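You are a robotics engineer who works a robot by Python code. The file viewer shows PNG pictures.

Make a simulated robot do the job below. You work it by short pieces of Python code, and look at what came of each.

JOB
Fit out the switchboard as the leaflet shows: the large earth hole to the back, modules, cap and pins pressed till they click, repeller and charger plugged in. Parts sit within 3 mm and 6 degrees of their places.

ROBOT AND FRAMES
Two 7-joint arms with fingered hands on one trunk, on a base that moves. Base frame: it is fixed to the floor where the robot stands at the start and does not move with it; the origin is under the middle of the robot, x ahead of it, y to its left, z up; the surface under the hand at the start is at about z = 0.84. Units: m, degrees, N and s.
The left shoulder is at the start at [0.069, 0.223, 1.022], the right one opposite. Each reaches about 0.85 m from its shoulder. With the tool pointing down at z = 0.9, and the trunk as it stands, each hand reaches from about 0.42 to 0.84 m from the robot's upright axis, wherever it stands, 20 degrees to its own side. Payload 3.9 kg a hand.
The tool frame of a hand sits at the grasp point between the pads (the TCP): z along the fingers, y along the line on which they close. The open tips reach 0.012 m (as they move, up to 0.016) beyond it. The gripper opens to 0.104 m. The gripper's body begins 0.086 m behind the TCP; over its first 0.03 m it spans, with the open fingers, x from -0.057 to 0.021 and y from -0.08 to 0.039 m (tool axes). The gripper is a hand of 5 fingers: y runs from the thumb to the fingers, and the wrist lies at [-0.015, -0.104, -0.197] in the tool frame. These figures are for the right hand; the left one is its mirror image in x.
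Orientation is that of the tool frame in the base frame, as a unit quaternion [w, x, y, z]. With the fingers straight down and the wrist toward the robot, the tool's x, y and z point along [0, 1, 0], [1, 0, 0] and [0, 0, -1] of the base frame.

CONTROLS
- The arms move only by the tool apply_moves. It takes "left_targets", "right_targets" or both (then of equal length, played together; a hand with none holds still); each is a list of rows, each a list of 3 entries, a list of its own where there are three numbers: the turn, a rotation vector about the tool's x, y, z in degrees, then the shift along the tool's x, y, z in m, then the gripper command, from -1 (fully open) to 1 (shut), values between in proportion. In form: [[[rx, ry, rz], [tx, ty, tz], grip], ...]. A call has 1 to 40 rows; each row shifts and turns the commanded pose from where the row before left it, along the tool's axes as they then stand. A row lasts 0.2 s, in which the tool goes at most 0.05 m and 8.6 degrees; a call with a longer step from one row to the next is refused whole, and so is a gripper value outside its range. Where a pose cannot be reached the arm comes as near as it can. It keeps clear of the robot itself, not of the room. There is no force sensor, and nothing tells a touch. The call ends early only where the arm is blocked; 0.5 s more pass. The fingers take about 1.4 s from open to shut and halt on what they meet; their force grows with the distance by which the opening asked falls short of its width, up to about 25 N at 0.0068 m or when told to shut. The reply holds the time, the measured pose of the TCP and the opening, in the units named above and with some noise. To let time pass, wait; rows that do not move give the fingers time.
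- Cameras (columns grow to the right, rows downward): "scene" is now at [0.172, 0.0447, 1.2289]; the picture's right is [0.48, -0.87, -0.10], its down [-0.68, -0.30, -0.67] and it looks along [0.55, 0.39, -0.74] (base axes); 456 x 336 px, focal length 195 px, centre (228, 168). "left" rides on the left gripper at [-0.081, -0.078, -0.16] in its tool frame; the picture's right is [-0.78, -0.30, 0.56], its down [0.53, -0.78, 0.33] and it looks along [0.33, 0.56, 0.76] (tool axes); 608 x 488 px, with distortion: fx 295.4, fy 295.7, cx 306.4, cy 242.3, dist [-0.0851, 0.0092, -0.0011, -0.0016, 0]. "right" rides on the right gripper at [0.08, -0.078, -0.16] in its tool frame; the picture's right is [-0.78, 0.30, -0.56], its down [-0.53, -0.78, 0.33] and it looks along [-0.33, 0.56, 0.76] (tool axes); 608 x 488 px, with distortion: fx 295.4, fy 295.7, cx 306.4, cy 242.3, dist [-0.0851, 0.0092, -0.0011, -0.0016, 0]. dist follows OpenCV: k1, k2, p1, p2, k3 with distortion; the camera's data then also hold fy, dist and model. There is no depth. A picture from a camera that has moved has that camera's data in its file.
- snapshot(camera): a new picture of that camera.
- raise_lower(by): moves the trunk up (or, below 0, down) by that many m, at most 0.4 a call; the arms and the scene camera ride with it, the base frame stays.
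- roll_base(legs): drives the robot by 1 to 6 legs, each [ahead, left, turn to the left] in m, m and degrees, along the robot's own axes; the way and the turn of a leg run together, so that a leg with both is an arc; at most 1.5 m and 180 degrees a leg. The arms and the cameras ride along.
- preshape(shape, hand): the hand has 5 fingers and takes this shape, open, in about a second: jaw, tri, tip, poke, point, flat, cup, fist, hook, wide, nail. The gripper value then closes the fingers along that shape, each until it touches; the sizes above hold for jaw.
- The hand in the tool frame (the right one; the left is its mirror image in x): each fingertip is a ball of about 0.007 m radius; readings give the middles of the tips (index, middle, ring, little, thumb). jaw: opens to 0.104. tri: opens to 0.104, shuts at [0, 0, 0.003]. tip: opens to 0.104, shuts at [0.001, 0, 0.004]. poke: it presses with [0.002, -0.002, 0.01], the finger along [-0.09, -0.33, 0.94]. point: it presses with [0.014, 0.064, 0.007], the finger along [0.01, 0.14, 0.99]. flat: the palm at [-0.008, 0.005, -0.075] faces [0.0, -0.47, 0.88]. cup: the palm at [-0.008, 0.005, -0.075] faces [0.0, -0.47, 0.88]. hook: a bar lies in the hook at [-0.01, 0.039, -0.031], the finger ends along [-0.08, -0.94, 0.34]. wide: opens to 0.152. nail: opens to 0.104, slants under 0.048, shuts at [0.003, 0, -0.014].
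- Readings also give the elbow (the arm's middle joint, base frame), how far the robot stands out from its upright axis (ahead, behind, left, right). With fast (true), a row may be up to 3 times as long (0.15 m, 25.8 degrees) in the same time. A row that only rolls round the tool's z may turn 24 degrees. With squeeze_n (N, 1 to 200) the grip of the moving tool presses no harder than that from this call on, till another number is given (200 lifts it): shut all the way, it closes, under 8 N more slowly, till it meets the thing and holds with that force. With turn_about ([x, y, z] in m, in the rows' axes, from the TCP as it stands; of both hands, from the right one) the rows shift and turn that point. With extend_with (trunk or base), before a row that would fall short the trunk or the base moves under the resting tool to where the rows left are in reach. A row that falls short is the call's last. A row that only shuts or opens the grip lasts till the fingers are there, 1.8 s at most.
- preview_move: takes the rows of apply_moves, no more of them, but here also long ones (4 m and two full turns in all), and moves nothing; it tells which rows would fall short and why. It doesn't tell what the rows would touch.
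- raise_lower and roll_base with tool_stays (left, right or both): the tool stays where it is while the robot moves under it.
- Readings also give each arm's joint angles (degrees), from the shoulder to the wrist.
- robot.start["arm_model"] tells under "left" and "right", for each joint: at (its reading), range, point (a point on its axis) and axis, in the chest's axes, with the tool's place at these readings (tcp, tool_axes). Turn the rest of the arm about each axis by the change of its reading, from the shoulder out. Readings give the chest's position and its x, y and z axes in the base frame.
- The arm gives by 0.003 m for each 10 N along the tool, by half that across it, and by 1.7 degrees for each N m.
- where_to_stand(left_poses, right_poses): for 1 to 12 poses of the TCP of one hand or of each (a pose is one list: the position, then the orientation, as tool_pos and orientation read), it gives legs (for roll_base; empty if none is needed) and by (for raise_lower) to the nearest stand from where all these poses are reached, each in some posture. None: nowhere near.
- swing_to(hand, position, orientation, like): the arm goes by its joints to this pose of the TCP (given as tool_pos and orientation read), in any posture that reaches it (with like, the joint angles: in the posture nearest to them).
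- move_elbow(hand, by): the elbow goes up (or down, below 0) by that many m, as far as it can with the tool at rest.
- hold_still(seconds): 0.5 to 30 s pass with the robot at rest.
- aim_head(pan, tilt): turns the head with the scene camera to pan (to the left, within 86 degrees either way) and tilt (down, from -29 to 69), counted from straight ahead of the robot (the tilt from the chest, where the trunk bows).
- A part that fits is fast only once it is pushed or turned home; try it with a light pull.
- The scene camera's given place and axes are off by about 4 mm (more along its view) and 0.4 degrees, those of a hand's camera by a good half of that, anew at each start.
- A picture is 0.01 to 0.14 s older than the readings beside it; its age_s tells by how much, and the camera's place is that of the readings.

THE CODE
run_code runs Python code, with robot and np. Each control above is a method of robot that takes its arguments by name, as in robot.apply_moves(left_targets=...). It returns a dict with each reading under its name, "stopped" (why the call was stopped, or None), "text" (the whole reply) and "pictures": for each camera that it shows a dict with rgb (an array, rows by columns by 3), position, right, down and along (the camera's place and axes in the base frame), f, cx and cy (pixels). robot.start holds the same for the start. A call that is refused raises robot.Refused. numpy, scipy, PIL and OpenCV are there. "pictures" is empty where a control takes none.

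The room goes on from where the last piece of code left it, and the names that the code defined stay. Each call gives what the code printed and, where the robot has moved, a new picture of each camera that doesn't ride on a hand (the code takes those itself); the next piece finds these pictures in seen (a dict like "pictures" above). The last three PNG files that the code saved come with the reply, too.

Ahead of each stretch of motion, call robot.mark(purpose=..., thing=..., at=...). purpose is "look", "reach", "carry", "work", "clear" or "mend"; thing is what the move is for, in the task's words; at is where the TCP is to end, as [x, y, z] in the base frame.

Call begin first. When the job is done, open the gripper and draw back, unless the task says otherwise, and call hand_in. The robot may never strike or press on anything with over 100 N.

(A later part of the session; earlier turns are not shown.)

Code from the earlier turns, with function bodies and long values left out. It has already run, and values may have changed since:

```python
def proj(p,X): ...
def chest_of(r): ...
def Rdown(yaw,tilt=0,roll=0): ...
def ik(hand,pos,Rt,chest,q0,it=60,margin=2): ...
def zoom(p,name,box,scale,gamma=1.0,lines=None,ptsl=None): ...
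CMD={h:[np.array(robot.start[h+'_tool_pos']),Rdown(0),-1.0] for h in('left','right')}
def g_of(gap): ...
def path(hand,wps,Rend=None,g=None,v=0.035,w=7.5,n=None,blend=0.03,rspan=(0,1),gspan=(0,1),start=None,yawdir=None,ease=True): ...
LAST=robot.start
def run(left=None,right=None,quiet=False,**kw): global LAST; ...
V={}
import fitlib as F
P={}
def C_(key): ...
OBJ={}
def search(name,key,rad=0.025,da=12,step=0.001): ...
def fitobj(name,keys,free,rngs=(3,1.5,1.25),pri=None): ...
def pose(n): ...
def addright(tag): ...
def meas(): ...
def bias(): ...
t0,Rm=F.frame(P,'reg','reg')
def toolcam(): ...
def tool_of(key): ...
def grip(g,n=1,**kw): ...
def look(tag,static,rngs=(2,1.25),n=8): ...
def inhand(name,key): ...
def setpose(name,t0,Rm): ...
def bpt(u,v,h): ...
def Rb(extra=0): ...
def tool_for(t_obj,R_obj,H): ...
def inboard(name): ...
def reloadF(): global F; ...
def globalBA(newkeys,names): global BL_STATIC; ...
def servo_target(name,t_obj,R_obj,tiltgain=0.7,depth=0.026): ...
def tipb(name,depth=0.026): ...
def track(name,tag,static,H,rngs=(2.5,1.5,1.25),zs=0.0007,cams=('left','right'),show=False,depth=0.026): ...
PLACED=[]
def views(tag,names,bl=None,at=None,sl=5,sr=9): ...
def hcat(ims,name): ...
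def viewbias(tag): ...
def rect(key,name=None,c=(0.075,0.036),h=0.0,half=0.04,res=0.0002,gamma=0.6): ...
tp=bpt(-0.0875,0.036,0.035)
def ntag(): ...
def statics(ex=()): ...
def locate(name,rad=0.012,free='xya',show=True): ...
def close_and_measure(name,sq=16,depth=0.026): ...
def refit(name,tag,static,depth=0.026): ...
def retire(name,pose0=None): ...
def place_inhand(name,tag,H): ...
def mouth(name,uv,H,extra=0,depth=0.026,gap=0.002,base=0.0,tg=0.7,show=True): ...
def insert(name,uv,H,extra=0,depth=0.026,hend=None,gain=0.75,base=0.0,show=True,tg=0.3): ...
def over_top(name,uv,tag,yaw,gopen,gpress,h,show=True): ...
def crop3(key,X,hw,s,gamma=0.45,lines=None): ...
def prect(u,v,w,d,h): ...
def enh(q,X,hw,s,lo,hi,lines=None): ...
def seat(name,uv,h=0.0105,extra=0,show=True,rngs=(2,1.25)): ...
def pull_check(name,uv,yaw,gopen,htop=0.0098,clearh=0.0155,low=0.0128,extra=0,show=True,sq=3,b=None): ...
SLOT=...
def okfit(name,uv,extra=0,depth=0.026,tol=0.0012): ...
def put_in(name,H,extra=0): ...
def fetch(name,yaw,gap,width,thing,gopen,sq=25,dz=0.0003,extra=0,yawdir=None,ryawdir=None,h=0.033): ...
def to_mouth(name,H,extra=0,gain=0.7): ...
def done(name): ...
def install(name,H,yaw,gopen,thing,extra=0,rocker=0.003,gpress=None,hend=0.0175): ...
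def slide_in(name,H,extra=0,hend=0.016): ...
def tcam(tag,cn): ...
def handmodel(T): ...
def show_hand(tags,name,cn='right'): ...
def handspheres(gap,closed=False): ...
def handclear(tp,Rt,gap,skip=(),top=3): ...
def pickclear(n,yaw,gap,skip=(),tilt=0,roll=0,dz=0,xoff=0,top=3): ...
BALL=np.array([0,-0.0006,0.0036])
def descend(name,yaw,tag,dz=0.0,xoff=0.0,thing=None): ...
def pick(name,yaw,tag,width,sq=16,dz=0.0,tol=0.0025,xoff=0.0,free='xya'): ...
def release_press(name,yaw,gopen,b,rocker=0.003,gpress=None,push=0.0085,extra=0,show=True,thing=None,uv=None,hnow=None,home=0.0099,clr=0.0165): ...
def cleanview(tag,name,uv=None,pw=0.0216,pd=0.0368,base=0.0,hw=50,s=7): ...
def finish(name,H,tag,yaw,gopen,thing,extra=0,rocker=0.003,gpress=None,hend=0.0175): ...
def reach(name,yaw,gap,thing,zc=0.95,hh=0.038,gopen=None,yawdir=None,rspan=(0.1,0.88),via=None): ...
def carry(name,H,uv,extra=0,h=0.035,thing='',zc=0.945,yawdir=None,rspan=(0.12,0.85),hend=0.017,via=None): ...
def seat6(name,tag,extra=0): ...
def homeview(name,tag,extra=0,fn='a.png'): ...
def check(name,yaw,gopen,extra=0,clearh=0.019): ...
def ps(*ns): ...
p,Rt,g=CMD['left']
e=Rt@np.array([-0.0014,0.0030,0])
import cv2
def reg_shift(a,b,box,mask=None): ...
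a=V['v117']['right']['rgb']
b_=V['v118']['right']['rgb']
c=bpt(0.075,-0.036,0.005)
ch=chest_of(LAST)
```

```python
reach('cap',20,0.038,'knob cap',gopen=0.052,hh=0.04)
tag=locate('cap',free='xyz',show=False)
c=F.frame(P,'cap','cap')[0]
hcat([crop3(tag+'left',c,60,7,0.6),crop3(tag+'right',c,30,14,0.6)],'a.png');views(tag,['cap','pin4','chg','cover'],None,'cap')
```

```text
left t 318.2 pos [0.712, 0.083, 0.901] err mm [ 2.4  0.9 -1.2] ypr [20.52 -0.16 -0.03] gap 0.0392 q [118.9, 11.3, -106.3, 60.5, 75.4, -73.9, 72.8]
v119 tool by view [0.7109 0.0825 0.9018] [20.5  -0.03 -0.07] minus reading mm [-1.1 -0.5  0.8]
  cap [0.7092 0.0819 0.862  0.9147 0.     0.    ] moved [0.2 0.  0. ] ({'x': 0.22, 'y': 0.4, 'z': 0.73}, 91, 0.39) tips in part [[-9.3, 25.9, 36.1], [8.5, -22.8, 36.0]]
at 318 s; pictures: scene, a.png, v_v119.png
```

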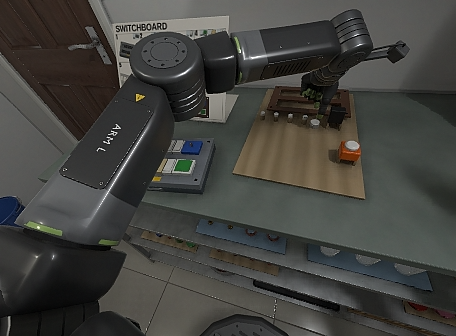

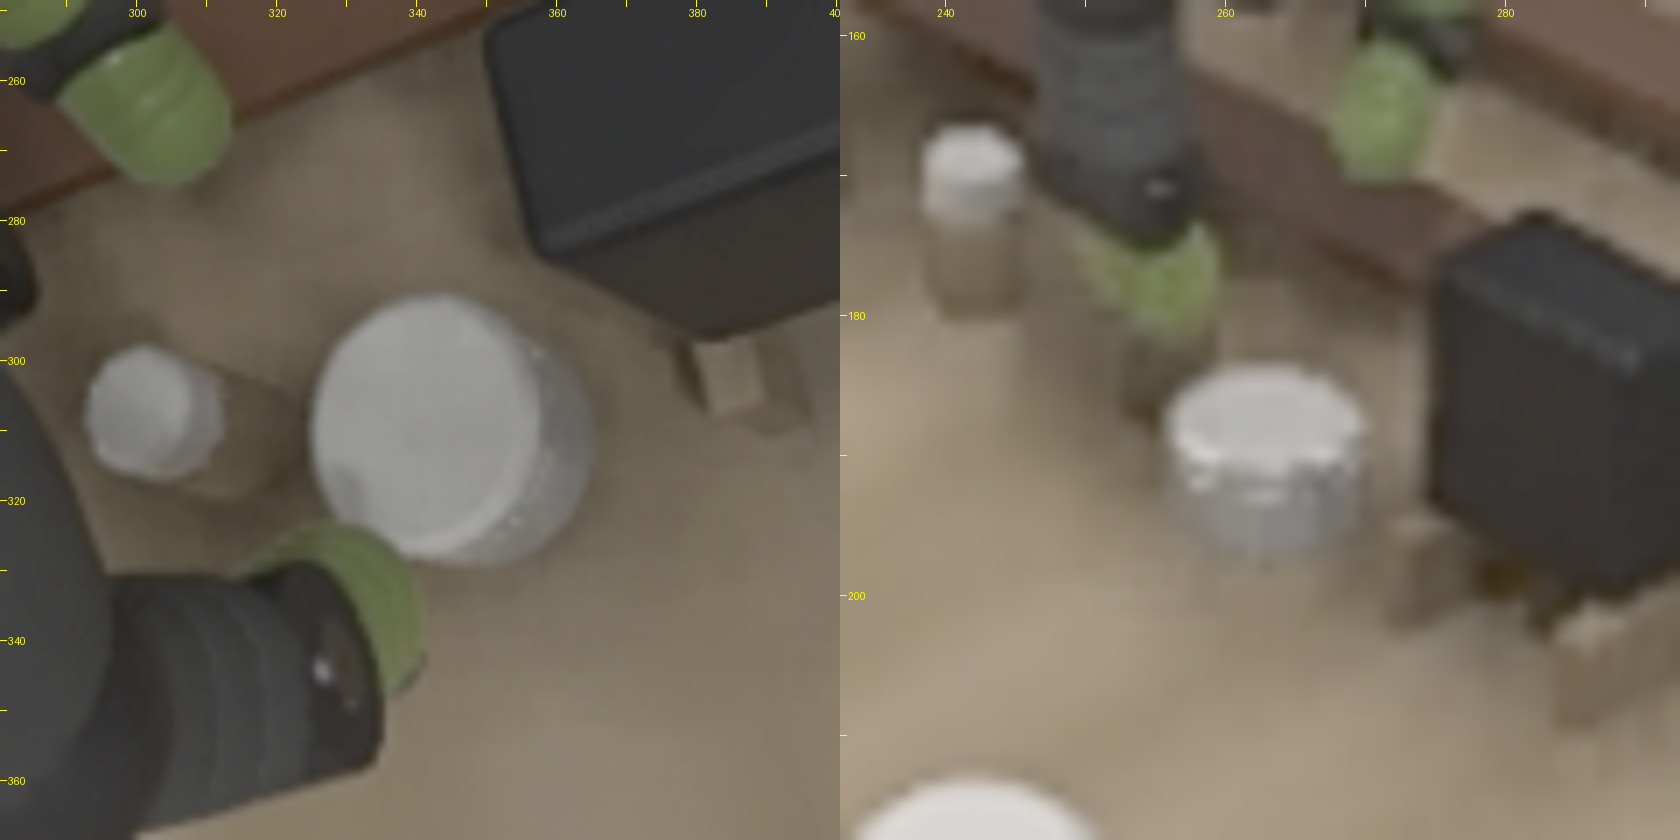

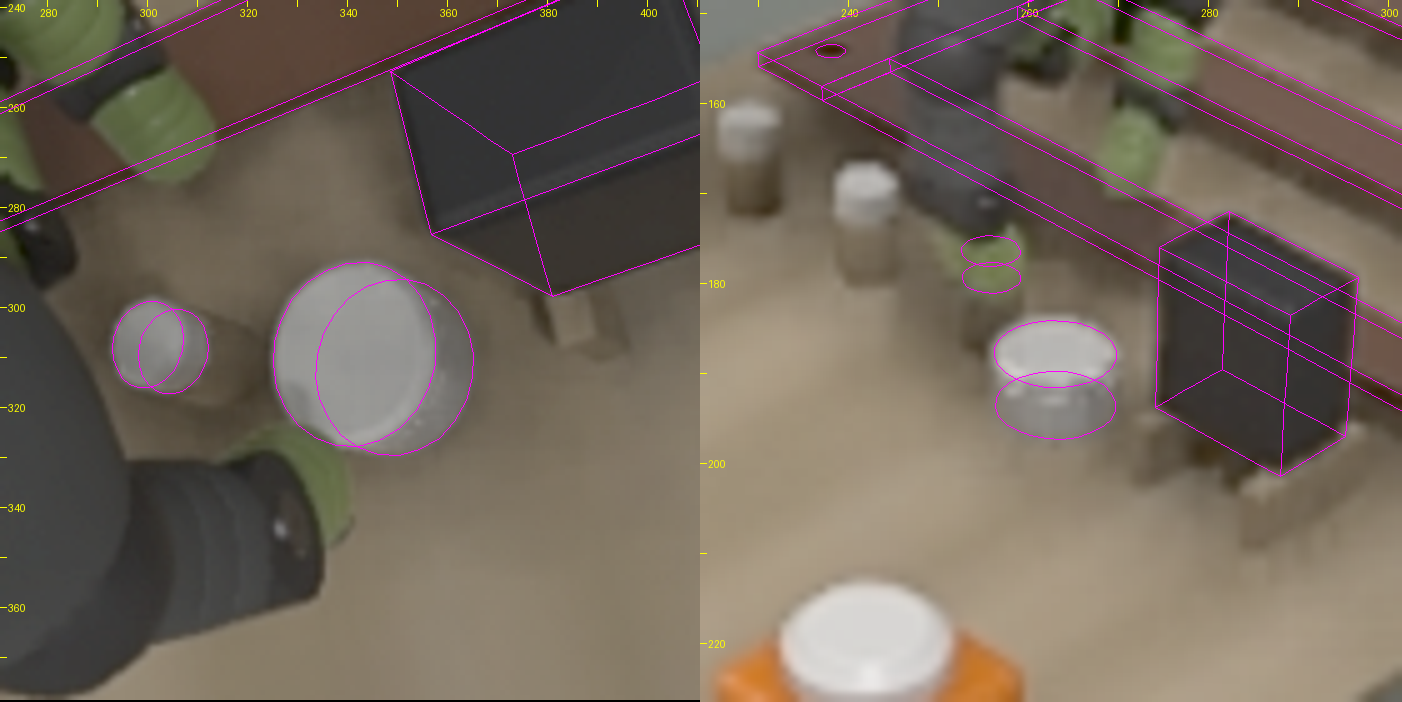

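```python
zoom(C_(tag+'left'),'c.png',(0,0,608,488),2.5,0.6);tagcap=tag
P['cap.z']=0.8620;P['cap.a']=20.0
descend('cap',20,tag,dz=0.0008);tag=locate('cap',free='xy',show=False)
tp,Rt=tool_of(tag+'left');t0=F.frame(P,'cap','cap')[0];e=Rdown(20).T@(t0+[0,0,0.0008-0.0036]-tp-Rt@BALL);print('part from pinch',np.round(e*1e3,1),BALL)
views(tag,['cap','pin4','chg','cover'],None,'cap')
```

```text
Traceback (most recent call last):
  File "code109", line 1, in <module>
    zoom(C_(tag+'left'),'c.png',(0,0,608,488),2.5,0.6);tagcap=tag
    ~~~~^^^^^^^^^^^^^^^^^^^^^^^^^^^^^^^^^^^^^^^^^^^^^^
  File "code6", line 5, in zoom
    im=Image.fromarray(a).crop(box);im=im.resize((im.width*scale,im.height*scale),Image.BICUBIC);d=ImageDraw.Draw(im)
                                       ~~~~~~~~~^^^^^^^^^^^^^^^^^^^^^^^^^^^^^^^^^^^^^^^^^^^^^^^^
TypeError: 'float' object cannot be interpreted as an integer
at 318 s; pictures: none, as the robot has not moved
```

```python
zoom(C_(tag+'left'),'c.png',(0,0,608,488),2,0.6);tagcap=tag
P['cap.z']=0.8620;P['cap.a']=20.0
descend('cap',20,tag,dz=0.0008);tag=locate('cap',free='xy',show=False)
tp,Rt=tool_of(tag+'left');t0=F.frame(P,'cap','cap')[0];e=Rdown(20).T@(t0+[0,0,0.0008-0.0036]-tp-Rt@BALL);print('part from pinch',np.round(e*1e3,1),BALL)
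views(tag,['cap','pin4','chg','cover'],None,'cap')
```

```text
left t 319.2 pos [0.71, 0.0825, 0.8613] err mm [ 1.1  0.6 -1.7] ypr [20.52 -0.09  0.07] gap 0.0392 q [115.4, 11.9, -107.2, 62.7, 72.0, -71.7, 76.3]
v120 tool by view [0.7097 0.0831 0.8617] [20.5  -0.11 -0.04] minus reading mm [-0.3  0.6  0.4]
  search (np.float64(0.8808394376485279), array([0., 0., 0.]), np.float64(6.0))
  cap [ 0.7092  0.082   0.862  26.      0.      0.    ] moved [0.  0.1 6. ] ({'x': 0.16, 'y': 0.13}, 65, 0.44) tips in part [[1.5, 26.6, -3.9], [-3.0, -25.0, -4.1]]
part from pinch [-0.9 -0.3 -1.1] [ 0.     -0.0006  0.0036]
at 319 s; pictures: scene, c.png, v_v120.png
```

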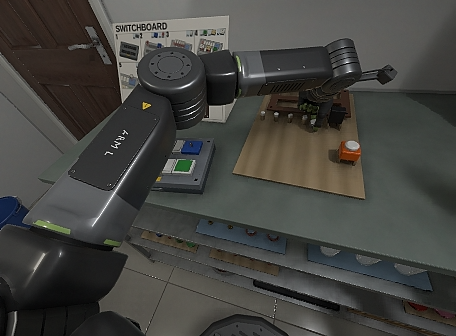

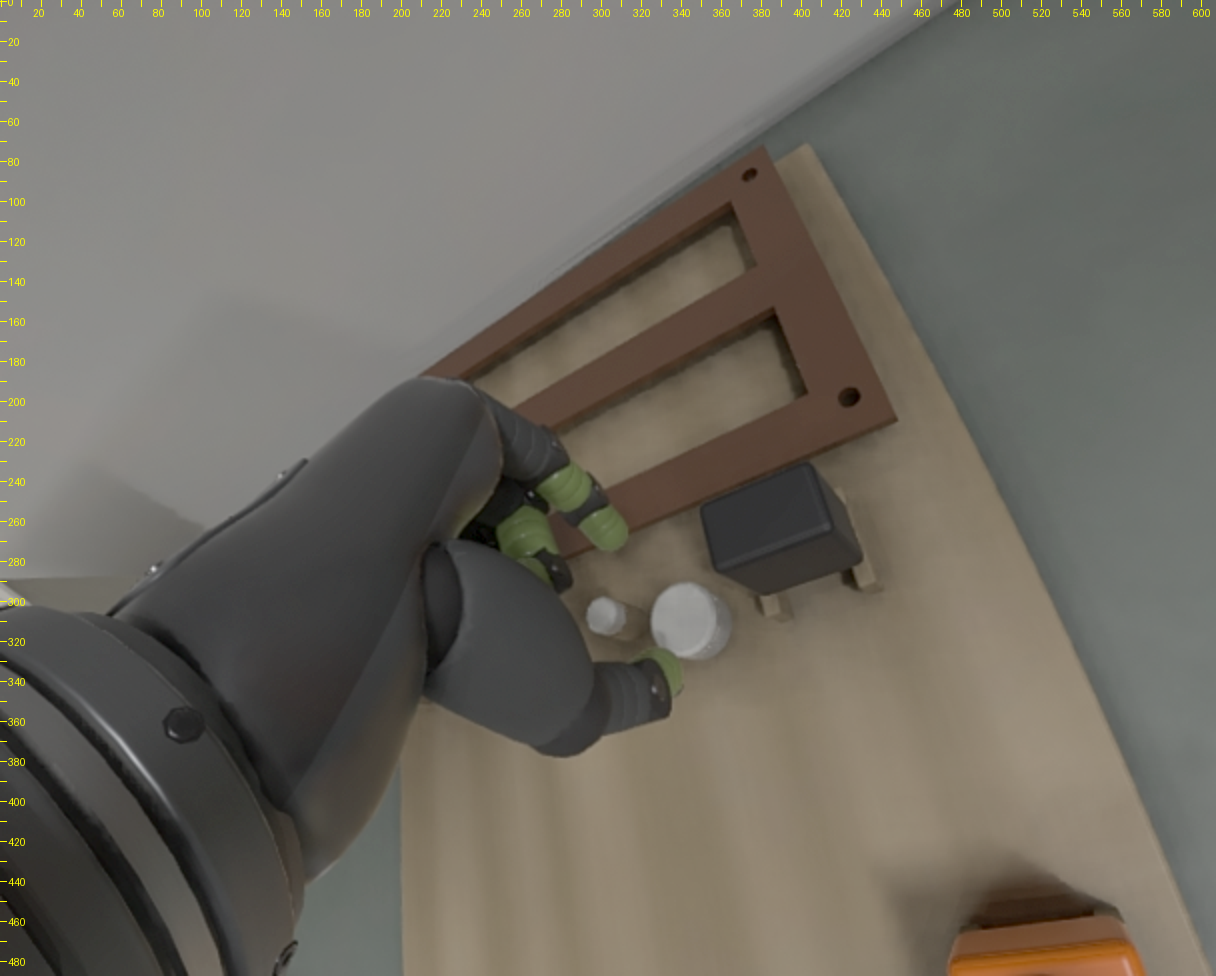

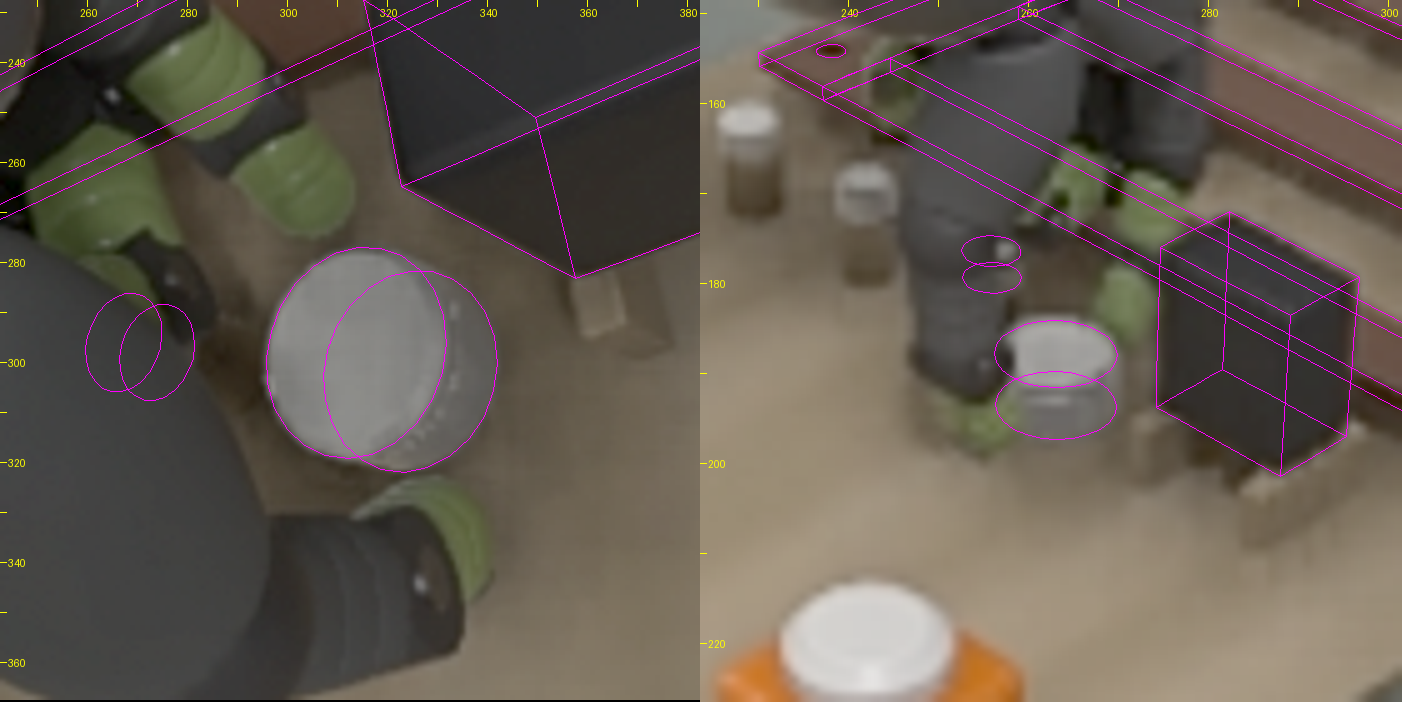

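```python
P['cap.a']=20.4;retire('cap')
r=grip(1.0,squeeze_n=14);T=LAST['left_fingertips'];print(T[0],T[4])
tag=ntag();look(tag,statics(['cap']),(3,1.5,1.25));o=fitobj('cap',[tag+'left'],['x','y'],(2.5,1.5,1.25));H=inhand('cap',tag+'left');print('inhand',np.round(H[0]*1e3,1),o[1:])
SLOT['cap']=SLOT['reg'];print(SLOT['cap'])
def trackc(name,tag,static,H,depth,zs=0.0005,ts=1.0,show=True,cams=('left','right')):
    setpose(name,meas()[0]+meas()[1]@H[0],meas()[1]@H[1]);d=look(tag,static,(3,1.5,1.25))
    tp,Rt=tool_of(tag+'left');setpose(name,tp+Rt@H[0],Rt@H[1])
    o=fitobj(name,[tag+c for c in cams],['x','y','z','ru','rv'],(2.5,1.5,1.25),pri={name+'.z':(P[name+'.z'],zs),name+'.ru':(P[name+'.ru'],ts),name+'.rv':(P[name+'.rv'],ts)})
    H2=inhand(name,tag+'left');t,a,_=inboard(name)
    print(' ',name,'top',np.round(t*1e3,2),'ang',a,'tip',tipb(name,depth),'inhand',np.round(H2[0]*1e3,1),'fit',o[1:])
    if show:views(tag,[name]+[s for s in static if s=='board' or s in PLACED],o[0],name)
    return H2
if 0.033<T[0][1]-T[4][1]<0.043 and abs(H[0][0])<0.0025:
    carry('cap',H,SLOT['cap'],thing='knob cap',h=0.044,hend=0.026);tag=ntag();H=trackc('cap',tag,['board']+PLACED,H,0.014,show=False)
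    c=bpt(0.075,0.036,0.02);ls=[(w,(255,0,255)) for n in('cap','reg') for w in F.wire(P,n,OBJ[n])]
    hcat([crop3(tag+'left',c,45,8,0.55),crop3(tag+'right',c,24,15,0.55)],'a.png');hcat([crop3(tag+'left',c,45,8,0.55,ls),crop3(tag+'right',c,24,15,0.55,ls)],'b.png')
else:views(tag,['cap'],o[0],'cap')
```

```text
left t 320.8 pos [0.7099, 0.0825, 0.8614] err mm [ 1.   0.6 -1.6] ypr [20.52 -0.09  0.07] gap 0.023 q [115.4, 12.0, -107.2, 62.7, 72.0, -71.7, 76.3]
[-0.0002, 0.0185, 0.0031] [0.0011, -0.0173, 0.0034]
v121 tool by view [0.7096 0.0827 0.8615] [20.49 -0.08 -0.06] minus reading mm [-0.3  0.2  0.1]
inhand [ 0.3  1.7 -0.5] ({'x': 0.2, 'y': 0.16}, 40, 0.31)
(0.075, 0.036)
left t 324.9 pos [0.4524, 0.3444, 0.9218] err mm [-0.2 -1.3  0.1] ypr [20.52 -0.07 -0.09] gap 0.0225 q [135.5, 78.2, -105.7, 128.1, 71.2, -86.1, 69.0]
v122 tool by view [0.453  0.3458 0.921 ] [20.56 -0.05 -0.1 ] minus reading mm [ 0.6  1.4 -0.8]
  cap top [74.97 36.52 42.61] ang [0.54 0.15 0.35] tip [74.89 36.55 28.61] inhand [ 0.1  1.4 -1. ] fit ({'x': 0.25, 'y': 0.3, 'z': 0.43, 'ru': 0.96, 'rv': 0.92}, 43, 0.27)
at 325 s; pictures: scene, a.png, b.png
```

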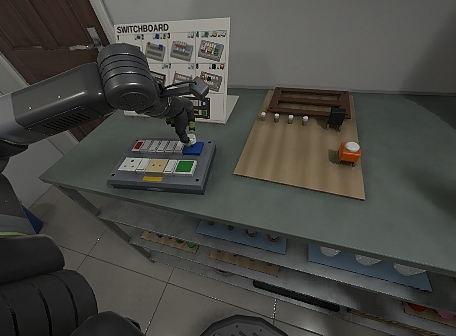

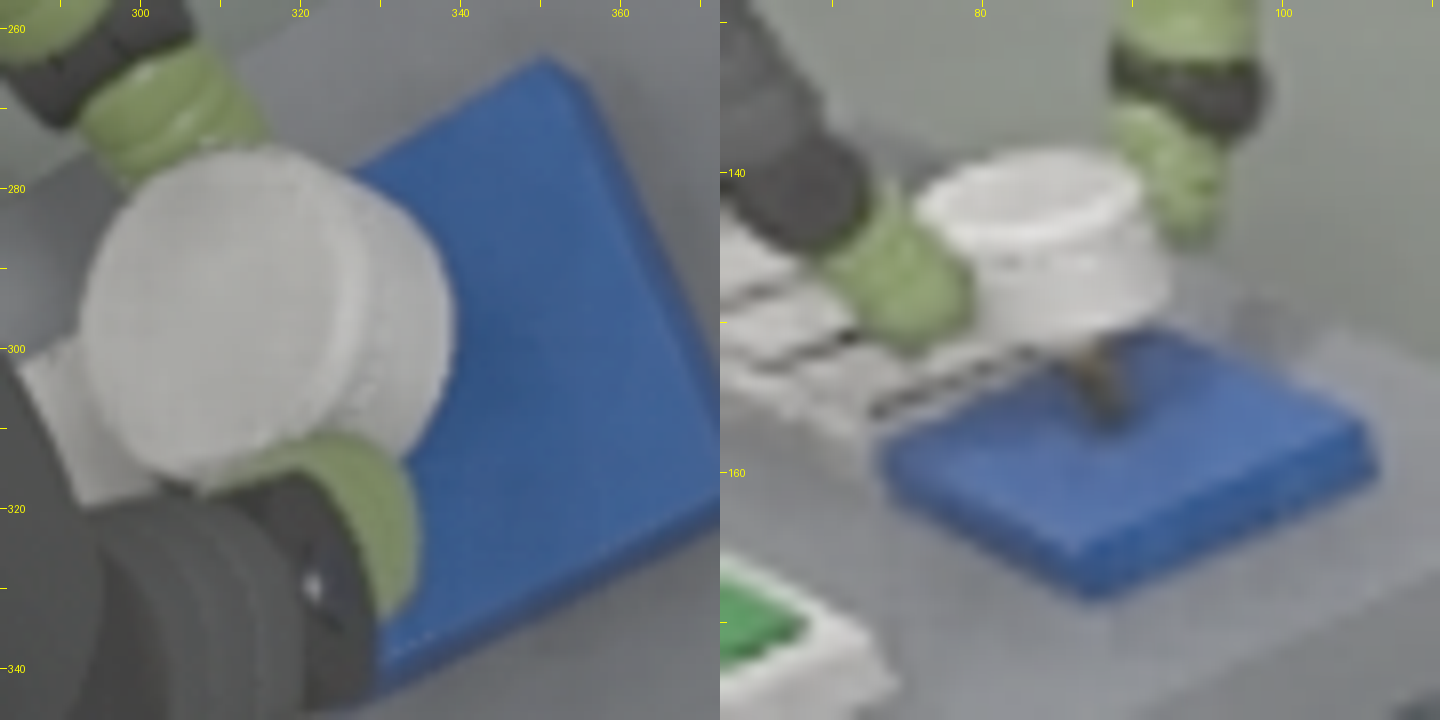

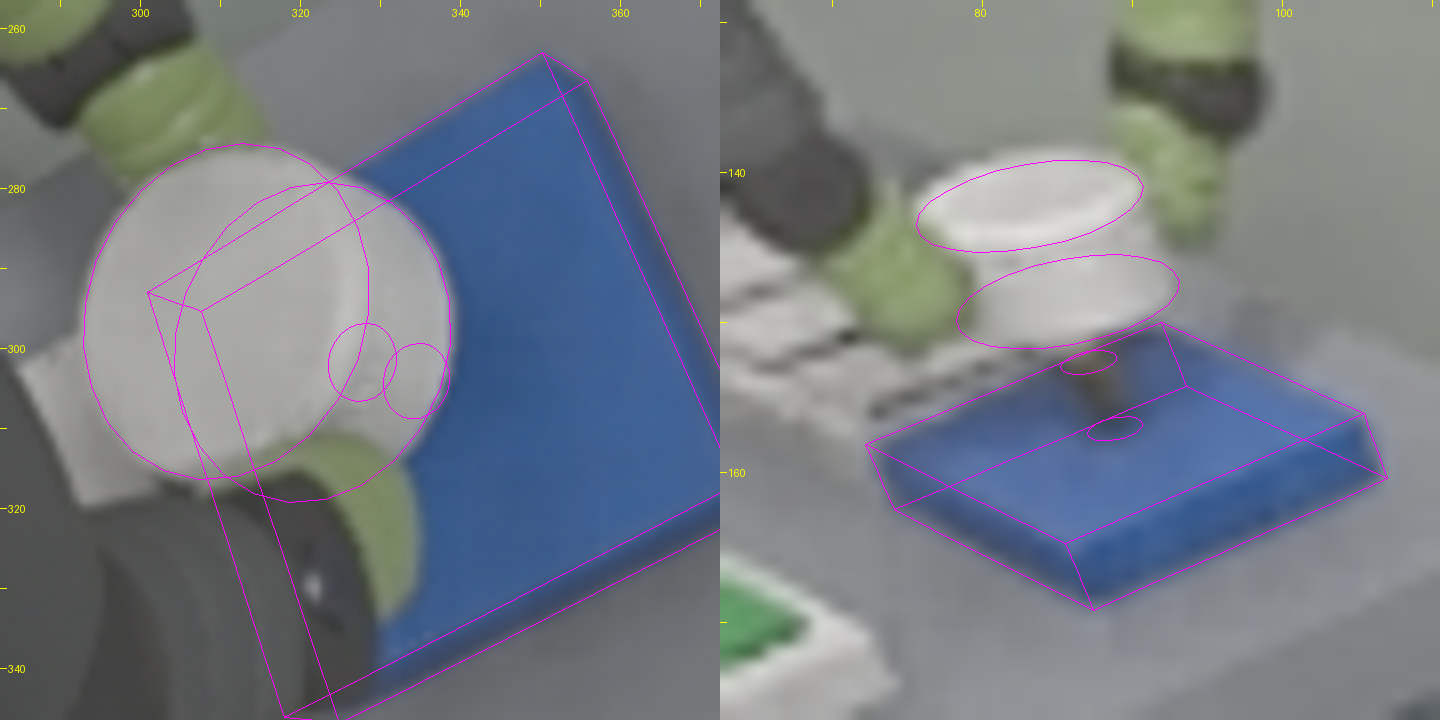

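```python
tp,Rt=servo_target('cap',bpt(0.075,0.0361,0.0139+0.0225),Rb(0.5),0.0,0.0139)
pl=path('left',[tp],Rt,n=2);run(pl+[pl[-1]]);tag=ntag();H=trackc('cap',tag,['board']+PLACED,H,0.0139,show=False)
def capview(tag,names=('cap','reg'),c=None,hl=45,hr=24):
    c=bpt(0.075,0.036,0.02) if c is None else c;ls=[(w,(255,0,255)) for n in names for w in F.wire(P,n,OBJ[n])]
    hcat([crop3(tag+'left',c,hl,int(270/hl),0.55,ls),crop3(tag+'right',c,hr,int(270/hr),0.55),crop3(tag+'right',c,hr,int(270/hr),0.55,ls)],'a.png')
capview(tag)
```

```text
left t 325.6 pos [0.452, 0.3445, 0.9136] err mm [-0.2 -0.9 -1.9] ypr [20.52 -0.07 -0.09] gap 0.0225 q [134.6, 78.6, -106.0, 128.9, 70.2, -85.5, 69.7]
v123 tool by view [0.4519 0.3445 0.914 ] [20.49 -0.1  -0.01] minus reading mm [-0.1  0.   0.4]
  cap top [76.06 34.79 36.09] ang [0.48 0.13 0.78] tip [75.87 34.82 22.19] inhand [-0.1  1.2 -1.5] fit ({'x': 0.22, 'y': 0.27, 'z': 0.4, 'ru': 0.93, 'rv': 0.87}, 49, 0.19)
at 326 s; pictures: scene, a.png
```

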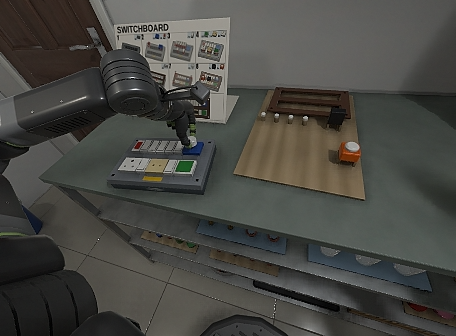

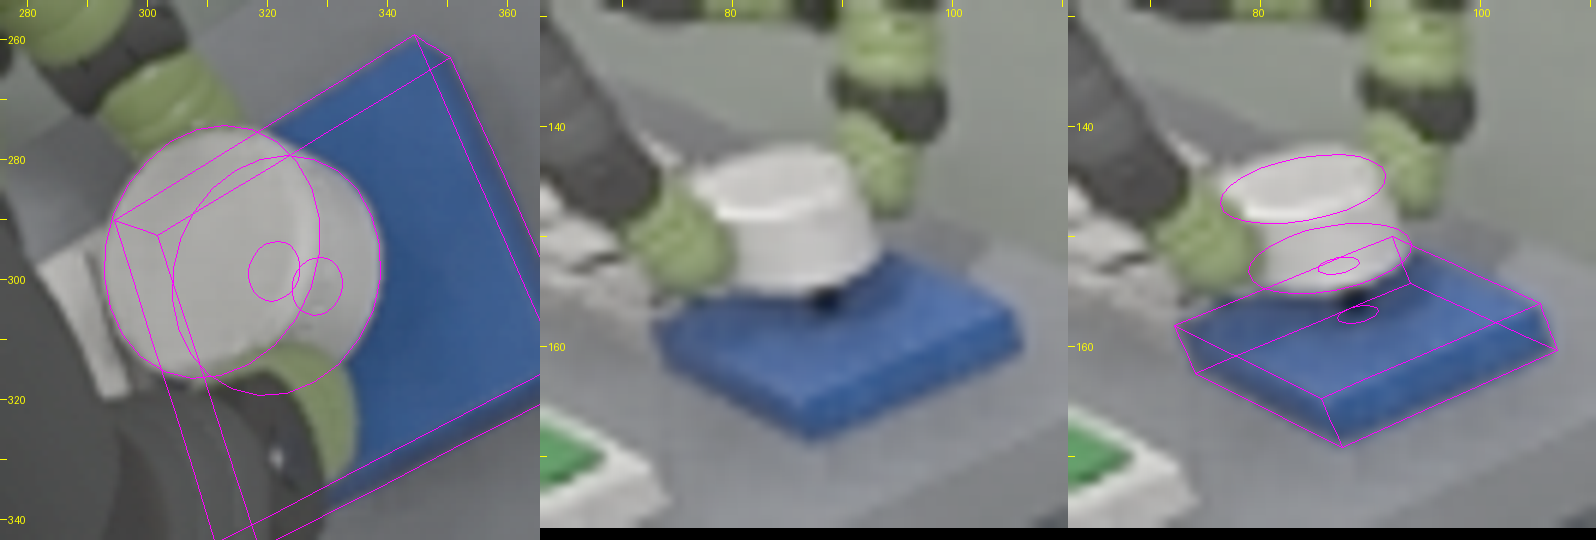

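```python
tb=tipb('cap',0.0139)/1e3;uv=tb[:2]+0.7*(np.array([0.075,0.036])-tb[:2])
tp,Rt=servo_target('cap',bpt(uv[0],uv[1],0.0139+0.0215),Rb(0.5),0.0,0.0139);g=1.0
pl=[(tp-[0,0,dz],Rt,g) for dz in(0,0.003,0.006,0.006)]
run(pl);tag=ntag();H=trackc('cap',tag,['board']+PLACED,H,0.0139,zs=0.001,ts=2,show=False);capview(tag);print(LAST['left_fingertips'][0],LAST['left_fingertips'][4])
```

```text
left t 326.6 pos [0.4521, 0.3452, 0.9087] err mm [-0.7 -1.1 -0.1] ypr [20.46 -0.07 -0.09] gap 0.0225 q [133.9, 79.0, -106.4, 129.1, 69.3, -84.9, 69.9]
v124 tool by view [0.4519 0.3458 0.9085] [20.52 -0.23 -0.04] minus reading mm [-0.2  0.6 -0.2]
  cap top [75.27 35.27 31.12] ang [0.51 0.26 1.77] tip [74.84 35.34 17.23] inhand [-0.5  1.2 -2. ] fit ({'x': 0.27, 'y': 0.36, 'z': 0.53, 'ru': 1.62, 'rv': 1.3}, 49, 0.14)
[-0.0002, 0.0185, 0.0031] [-0.0003, -0.0183, 0.0014]
at 327 s; pictures: scene, a.png
```

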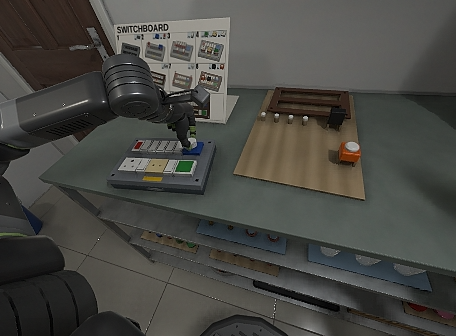

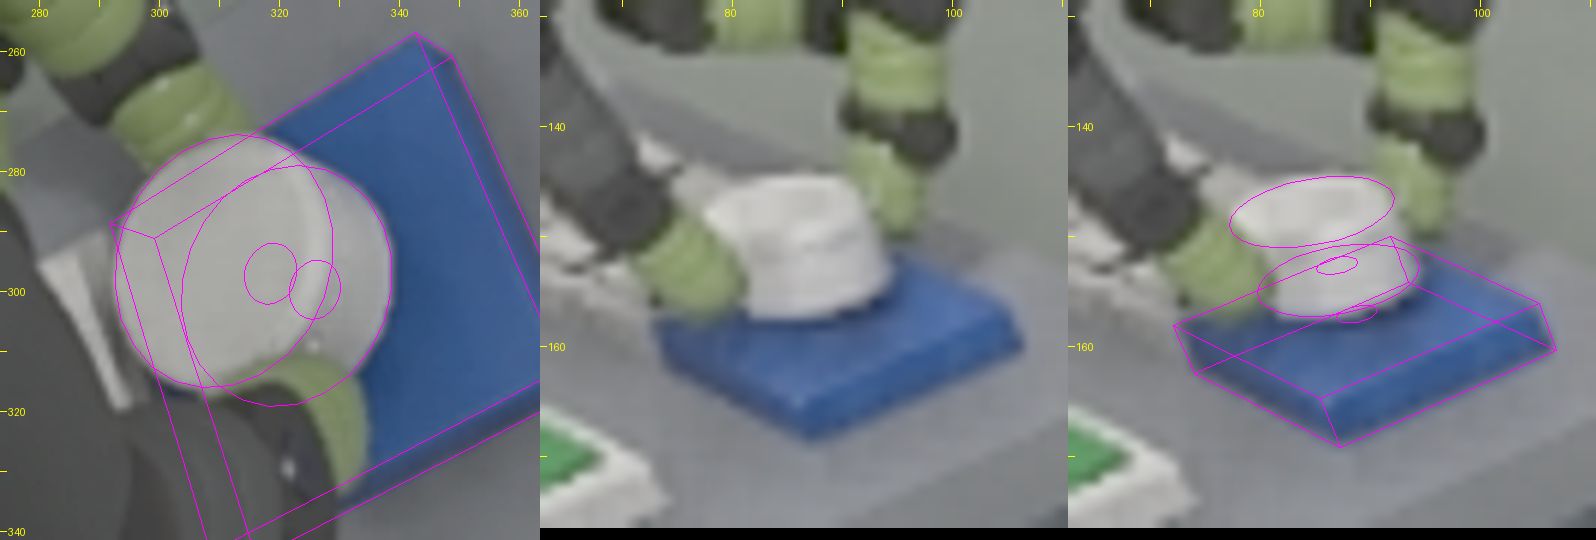

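```python
ims=[]
for key in('v119right','v114left','v118left','v118right'):
    ls=[]
    for h,col in((0.010,(255,0,255)),(0.020,(0,255,0)),(0.022,(255,255,0)),(0.024,(255,0,0))):
        th=np.linspace(0,2*np.pi,25);ls.append((np.array([bpt(0.075+0.003*np.cos(t),0.036+0.003*np.sin(t),h) for t in th]),col))
    hw=10 if 'right' in key else 20
    ims.append(crop3(key,bpt(0.075,0.036,0.016),hw,200//hw,0.5,ls))
hcat(ims,'a.png')
hcat([crop3(k,bpt(0.075,0.036,0.016),10 if 'right' in k else 20,20 if 'right' in k else 10,0.5) for k in('v119right','v114left','v118left','v118right')],'b.png')
print([ (k,V[k]['r']['left_fingertips'][0],V[k]['r']['left_fingertips'][4]) for k in('v121','v122','v123','v124')])
```

```text
[('v121', [-0.0002, 0.0185, 0.0031], [0.0011, -0.0173, 0.0034]), ('v122', [-0.0002, 0.0185, 0.0031], [0.0001, -0.0182, 0.0027]), ('v123', [-0.0002, 0.0185, 0.0031], [0.0001, -0.0182, 0.0027]), ('v124', [-0.0002, 0.0185, 0.0031], [-0.0003, -0.0183, 0.0014])]
at 327 s; pictures: a.png, b.png
```

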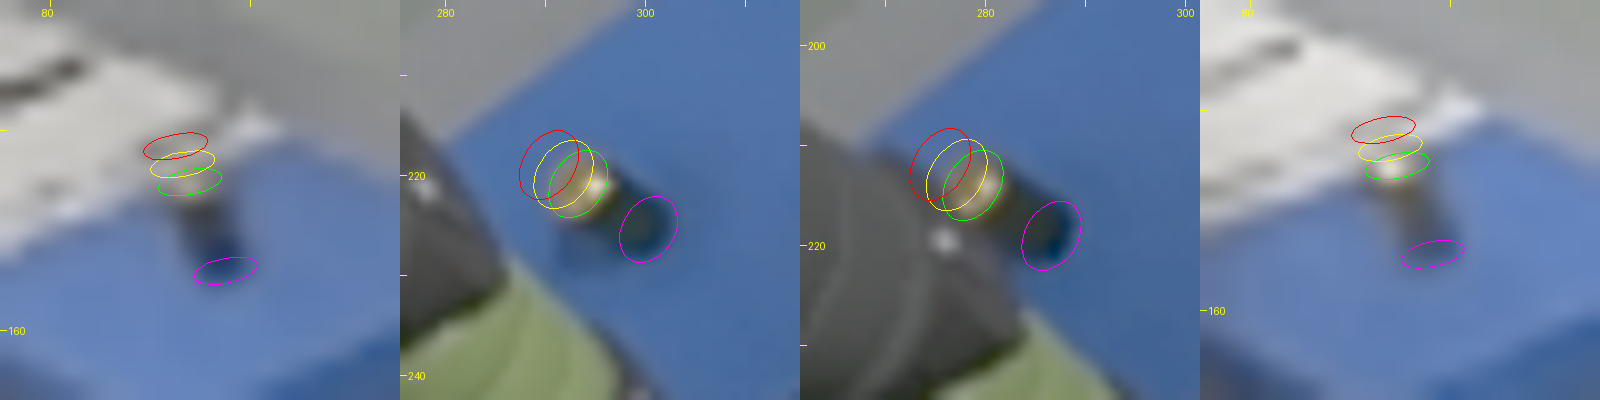

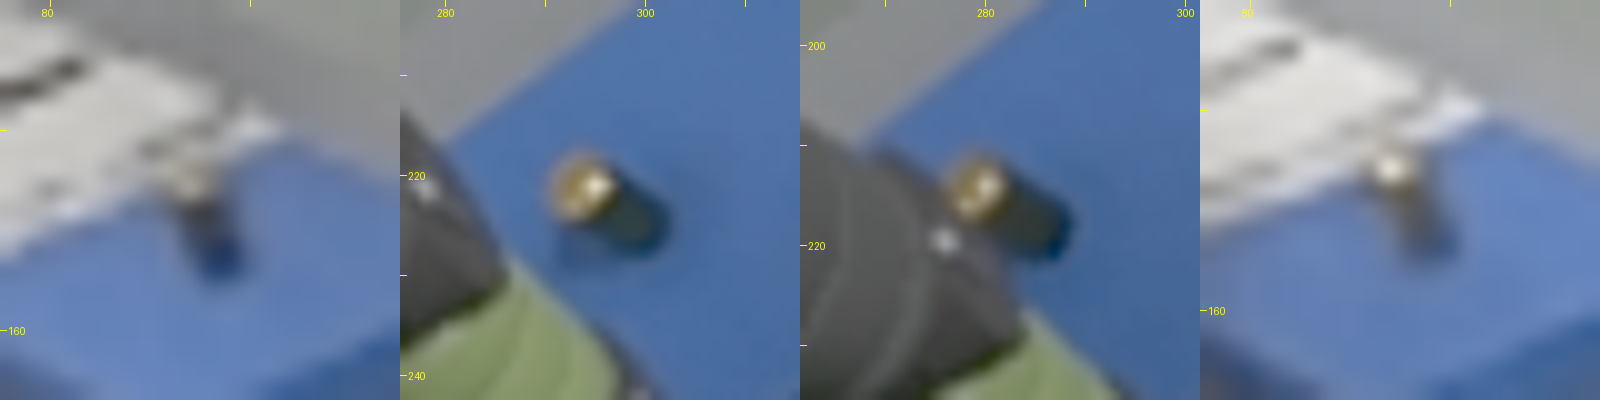

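```python
p,Rt,g=CMD['left'];b=viewbias('v123');print(b)
run([(p-[0,0,dz],Rt,g) for dz in(0.003,0.0055,0.0055)]);tag=ntag();H=trackc('cap',tag,['board']+PLACED,H,0.0139,zs=0.001,ts=2,show=False);capview(tag);print(LAST['left_fingertips'][0],LAST['left_fingertips'][4])
```

```text
[-0.0003 -0.0009 -0.0014]
left t 327.2 pos [0.4509, 0.3457, 0.9044] err mm [-1.9 -0.6  1.1] ypr [20.46 -0.07 -0.09] gap 0.0225 q [133.2, 79.2, -106.6, 129.4, 68.5, -84.3, 70.2]
v125 tool by view [0.4522 0.3457 0.9029] [20.56 -0.2  -0.08] minus reading mm [ 1.3  0.  -1.5]
  cap top [75.62 35.38 26.03] ang [0.55 0.15 1.8 ] tip [75.18 35.41 12.14] inhand [-0.7  1.1 -2.5] fit ({'x': 0.26, 'y': 0.35, 'z': 0.49, 'ru': 1.55, 'rv': 1.22}, 57, 0.13)
[-0.0002, 0.0185, 0.0031] [-0.0003, -0.0183, 0.0014]
at 327 s; pictures: scene, a.png
```

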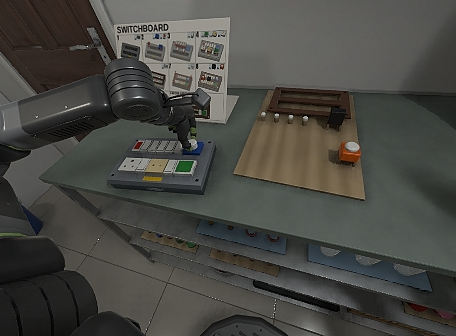

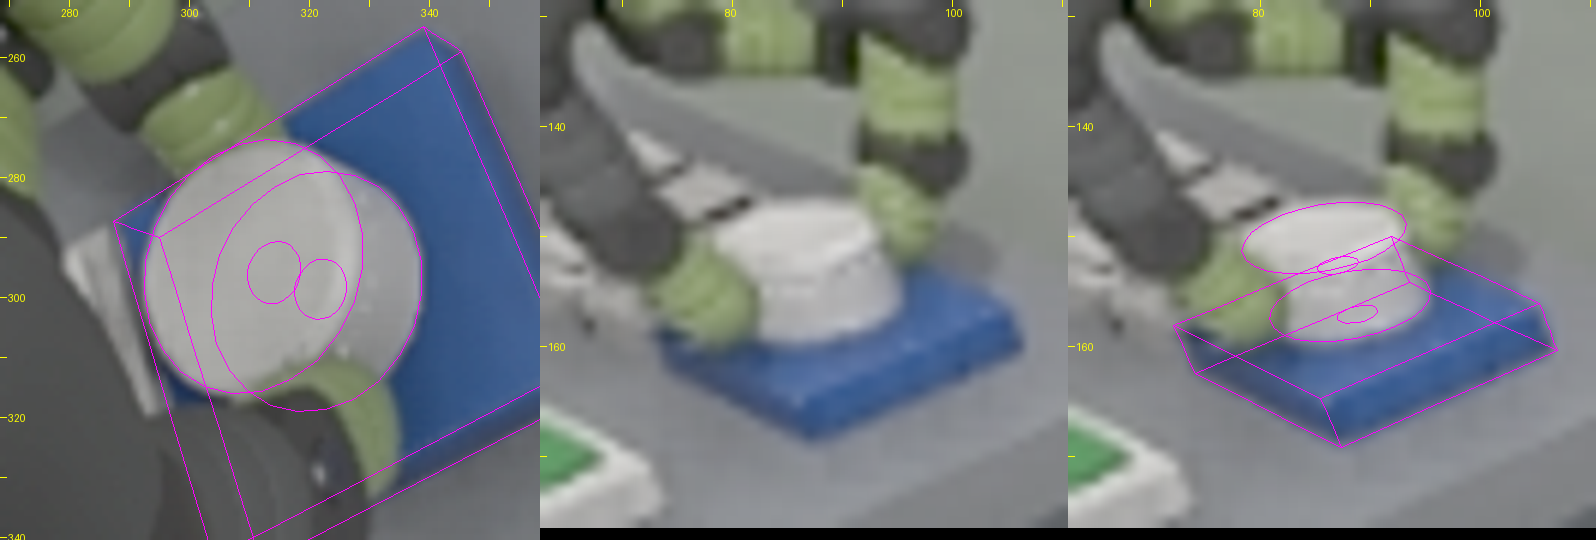

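```python
def press_top(uv,hnow,home,yaw,gopen,gpress,b,thing,push=0.009,off=0.0004,clr=0.0165,release=True):
    p,Rt,g=CMD['left'];Rn=Rdown(yaw);c=bpt(uv[0],uv[1],0)+Rn[:,1]*off-b
    robot.mark(purpose='work',thing=thing,at=(c+b+[0,0,home+0.0115]).tolist())
    free=np.r_[p[:2],max(p[2],meas()[0][2]-b[2]-0.001)];hov=c+[0,0,hnow+clr];gp=g_of(gpress);pl=[]
    if free[2]-p[2]>0.004:pl.append((free,Rt,g))
    pl+=[(free,Rt,g_of(gopen)),(free,Rt,g_of(gopen))]
    up=np.r_[free[:2],hov[2]];wps=[hov] if np.linalg.norm((hov-free)[:2])<0.004 else [up,hov]
    pl+=path('left',wps,Rn,start=[free,Rt,g_of(gopen)],v=0.012,ease=False,blend=0.003)+[(hov,Rn,gp)]
    end=c+[0,0,home+0.0115-push];D=hov[2]-end[2];n=int(np.ceil(D/0.0045))
    pl+=[(hov-[0,0,dz],Rn,gp) for dz in list(np.linspace(0,D-0.001,n+1)[1:])+[D-0.0004,D]]
    r=run(pl,squeeze_n=18);print('  tips',r['left_fingertips'][0],r['left_fingertips'][4]);return r
def seatc(name,uv,h,free=('x','y','z')):
    tag=ntag();setpose(name,bpt(*uv,h),Rb());look(tag,[n for n in ['board']+PLACED if n!=name],(3,1.5,1.25))
    try:
        o=fitobj(name,[tag+'left',tag+'right'],list(free),(2.5,1.5,1.25));print('  seat',name,np.round(inboard(name)[0]*1e3,2),o[1:],'TCP over board',round(float(tool_of(tag+'left')[0][2]-P['board.z'])*1e3,1))
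    except Exception as e:print('no fit',e)
    return tag
press_top(SLOT['cap'],0.026,0.0245,20,0.036,0.004,np.array([-0.0003,-0.0006,-0.0005]),'knob cap')
tag=seatc('cap',SLOT['cap'],0.0245);capview(tag)
```

```text
left t 332.0 pos [0.453, 0.3474, 0.9191] err mm [-1.5  0.4 12.2] ypr [20.53 -1.22 -0.55] gap 0.0033 q [133.6, 79.2, -104.6, 128.8, 69.3, -85.2, 69.3]
  tips [-0.0003, 0.0069, 0.0044] [-0.0004, -0.0096, 0.0025]
v126 tool by view [0.4528 0.3468 0.9188] [20.61 -1.3  -0.43] minus reading mm [-0.2 -0.6 -0.3]
  seat cap [75.37 35.54 25.81] ({'x': 0.18, 'y': 0.31, 'z': 0.62}, 68, 0.13) TCP over board 39.4
at 332 s; pictures: scene, a.png
```

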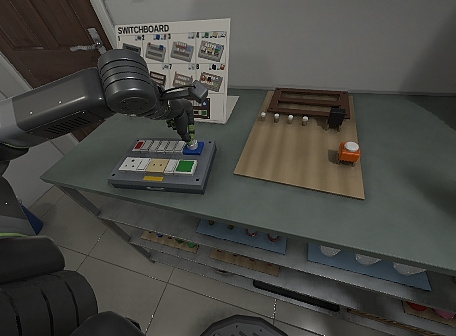

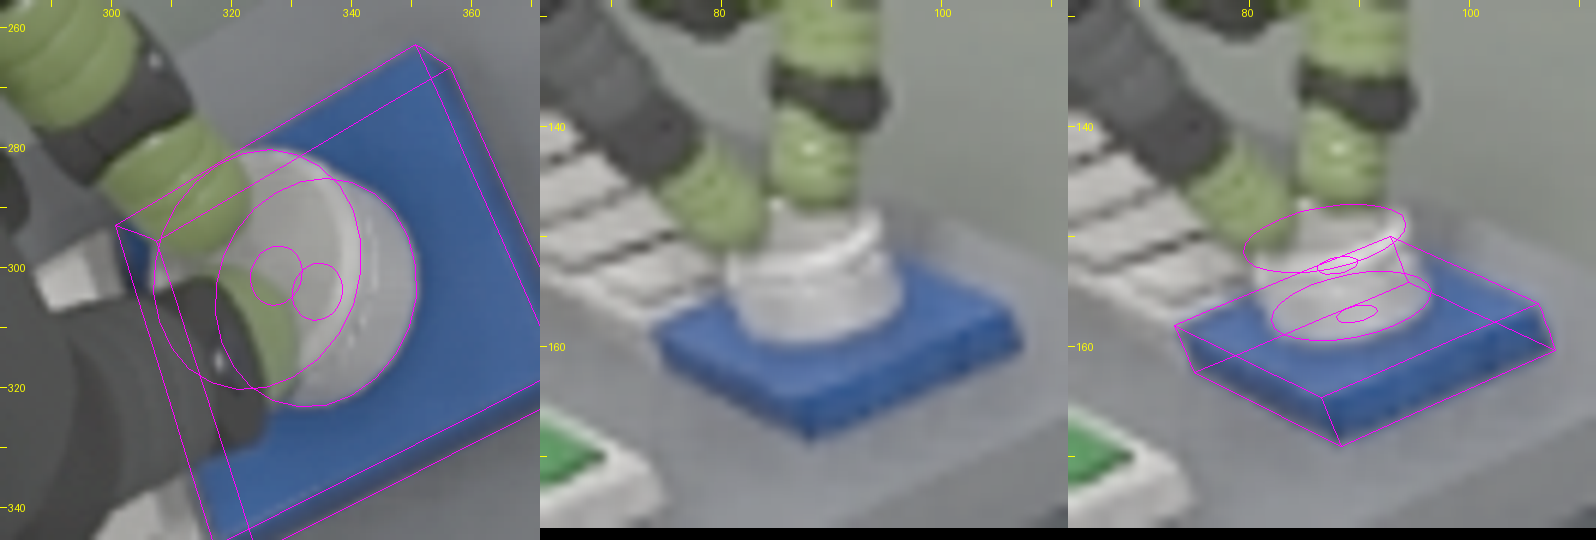

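```python
def pull(uv,yaw,gopen,htop,low,b,sq=3,clearh=0.0165,lift=0.005,off=0.0):
    p,Rt,g=CMD['left'];Rn=Rdown(yaw);c=bpt(uv[0],uv[1],0)+Rn[:,1]*off-b;hov=c+[0,0,htop+clearh];lo=c+[0,0,low];mid=np.r_[p[:2],(p[2]+hov[2])/2];go=g_of(gopen)
    pl=[(mid,Rt,g)]
    if np.linalg.norm((hov-p)[:2])>0.004:pl.append((np.r_[p[:2],hov[2]],Rt,g))
    pl+=[(hov,Rn,g),(hov,Rn,go),((hov+lo)/2,Rn,go),(lo,Rn,go),(lo,Rn,1.0),(lo+[0,0,lift/2],Rn,1.0),(lo+[0,0,lift],Rn,1.0),(lo+[0,0,lift],Rn,1.0)]
    r=run(pl,squeeze_n=sq);print('  tips',r['left_fingertips'][0],r['left_fingertips'][4]);return r
pull(SLOT['cap'],20,0.036,0.0258,0.0238,np.array([-0.0003,-0.0003,0.0003]),clearh=0.017)
tag=seatc('cap',SLOT['cap'],0.0258);capview(tag)
```

```text
left t 335.7 pos [0.4544, 0.3446, 0.906] err mm [ 0.3 -1.9 -1.9] ypr [20.46 -0.07 -0.09] gap 0.0194 q [137.2, 78.6, -110.0, 129.1, 69.5, -84.2, 70.4]
  tips [0.0007, 0.0197, 0.0033] [-0.0006, -0.019, 0.0038]
v127 tool by view [0.4532 0.3451 0.9054] [20.55 -0.11 -0.05] minus reading mm [-1.2  0.5 -0.6]
  seat cap [75.36 35.56 26.03] ({'x': 0.23, 'y': 0.35, 'z': 0.58}, 55, 0.15) TCP over board 26.0
at 336 s; pictures: scene, a.png
```

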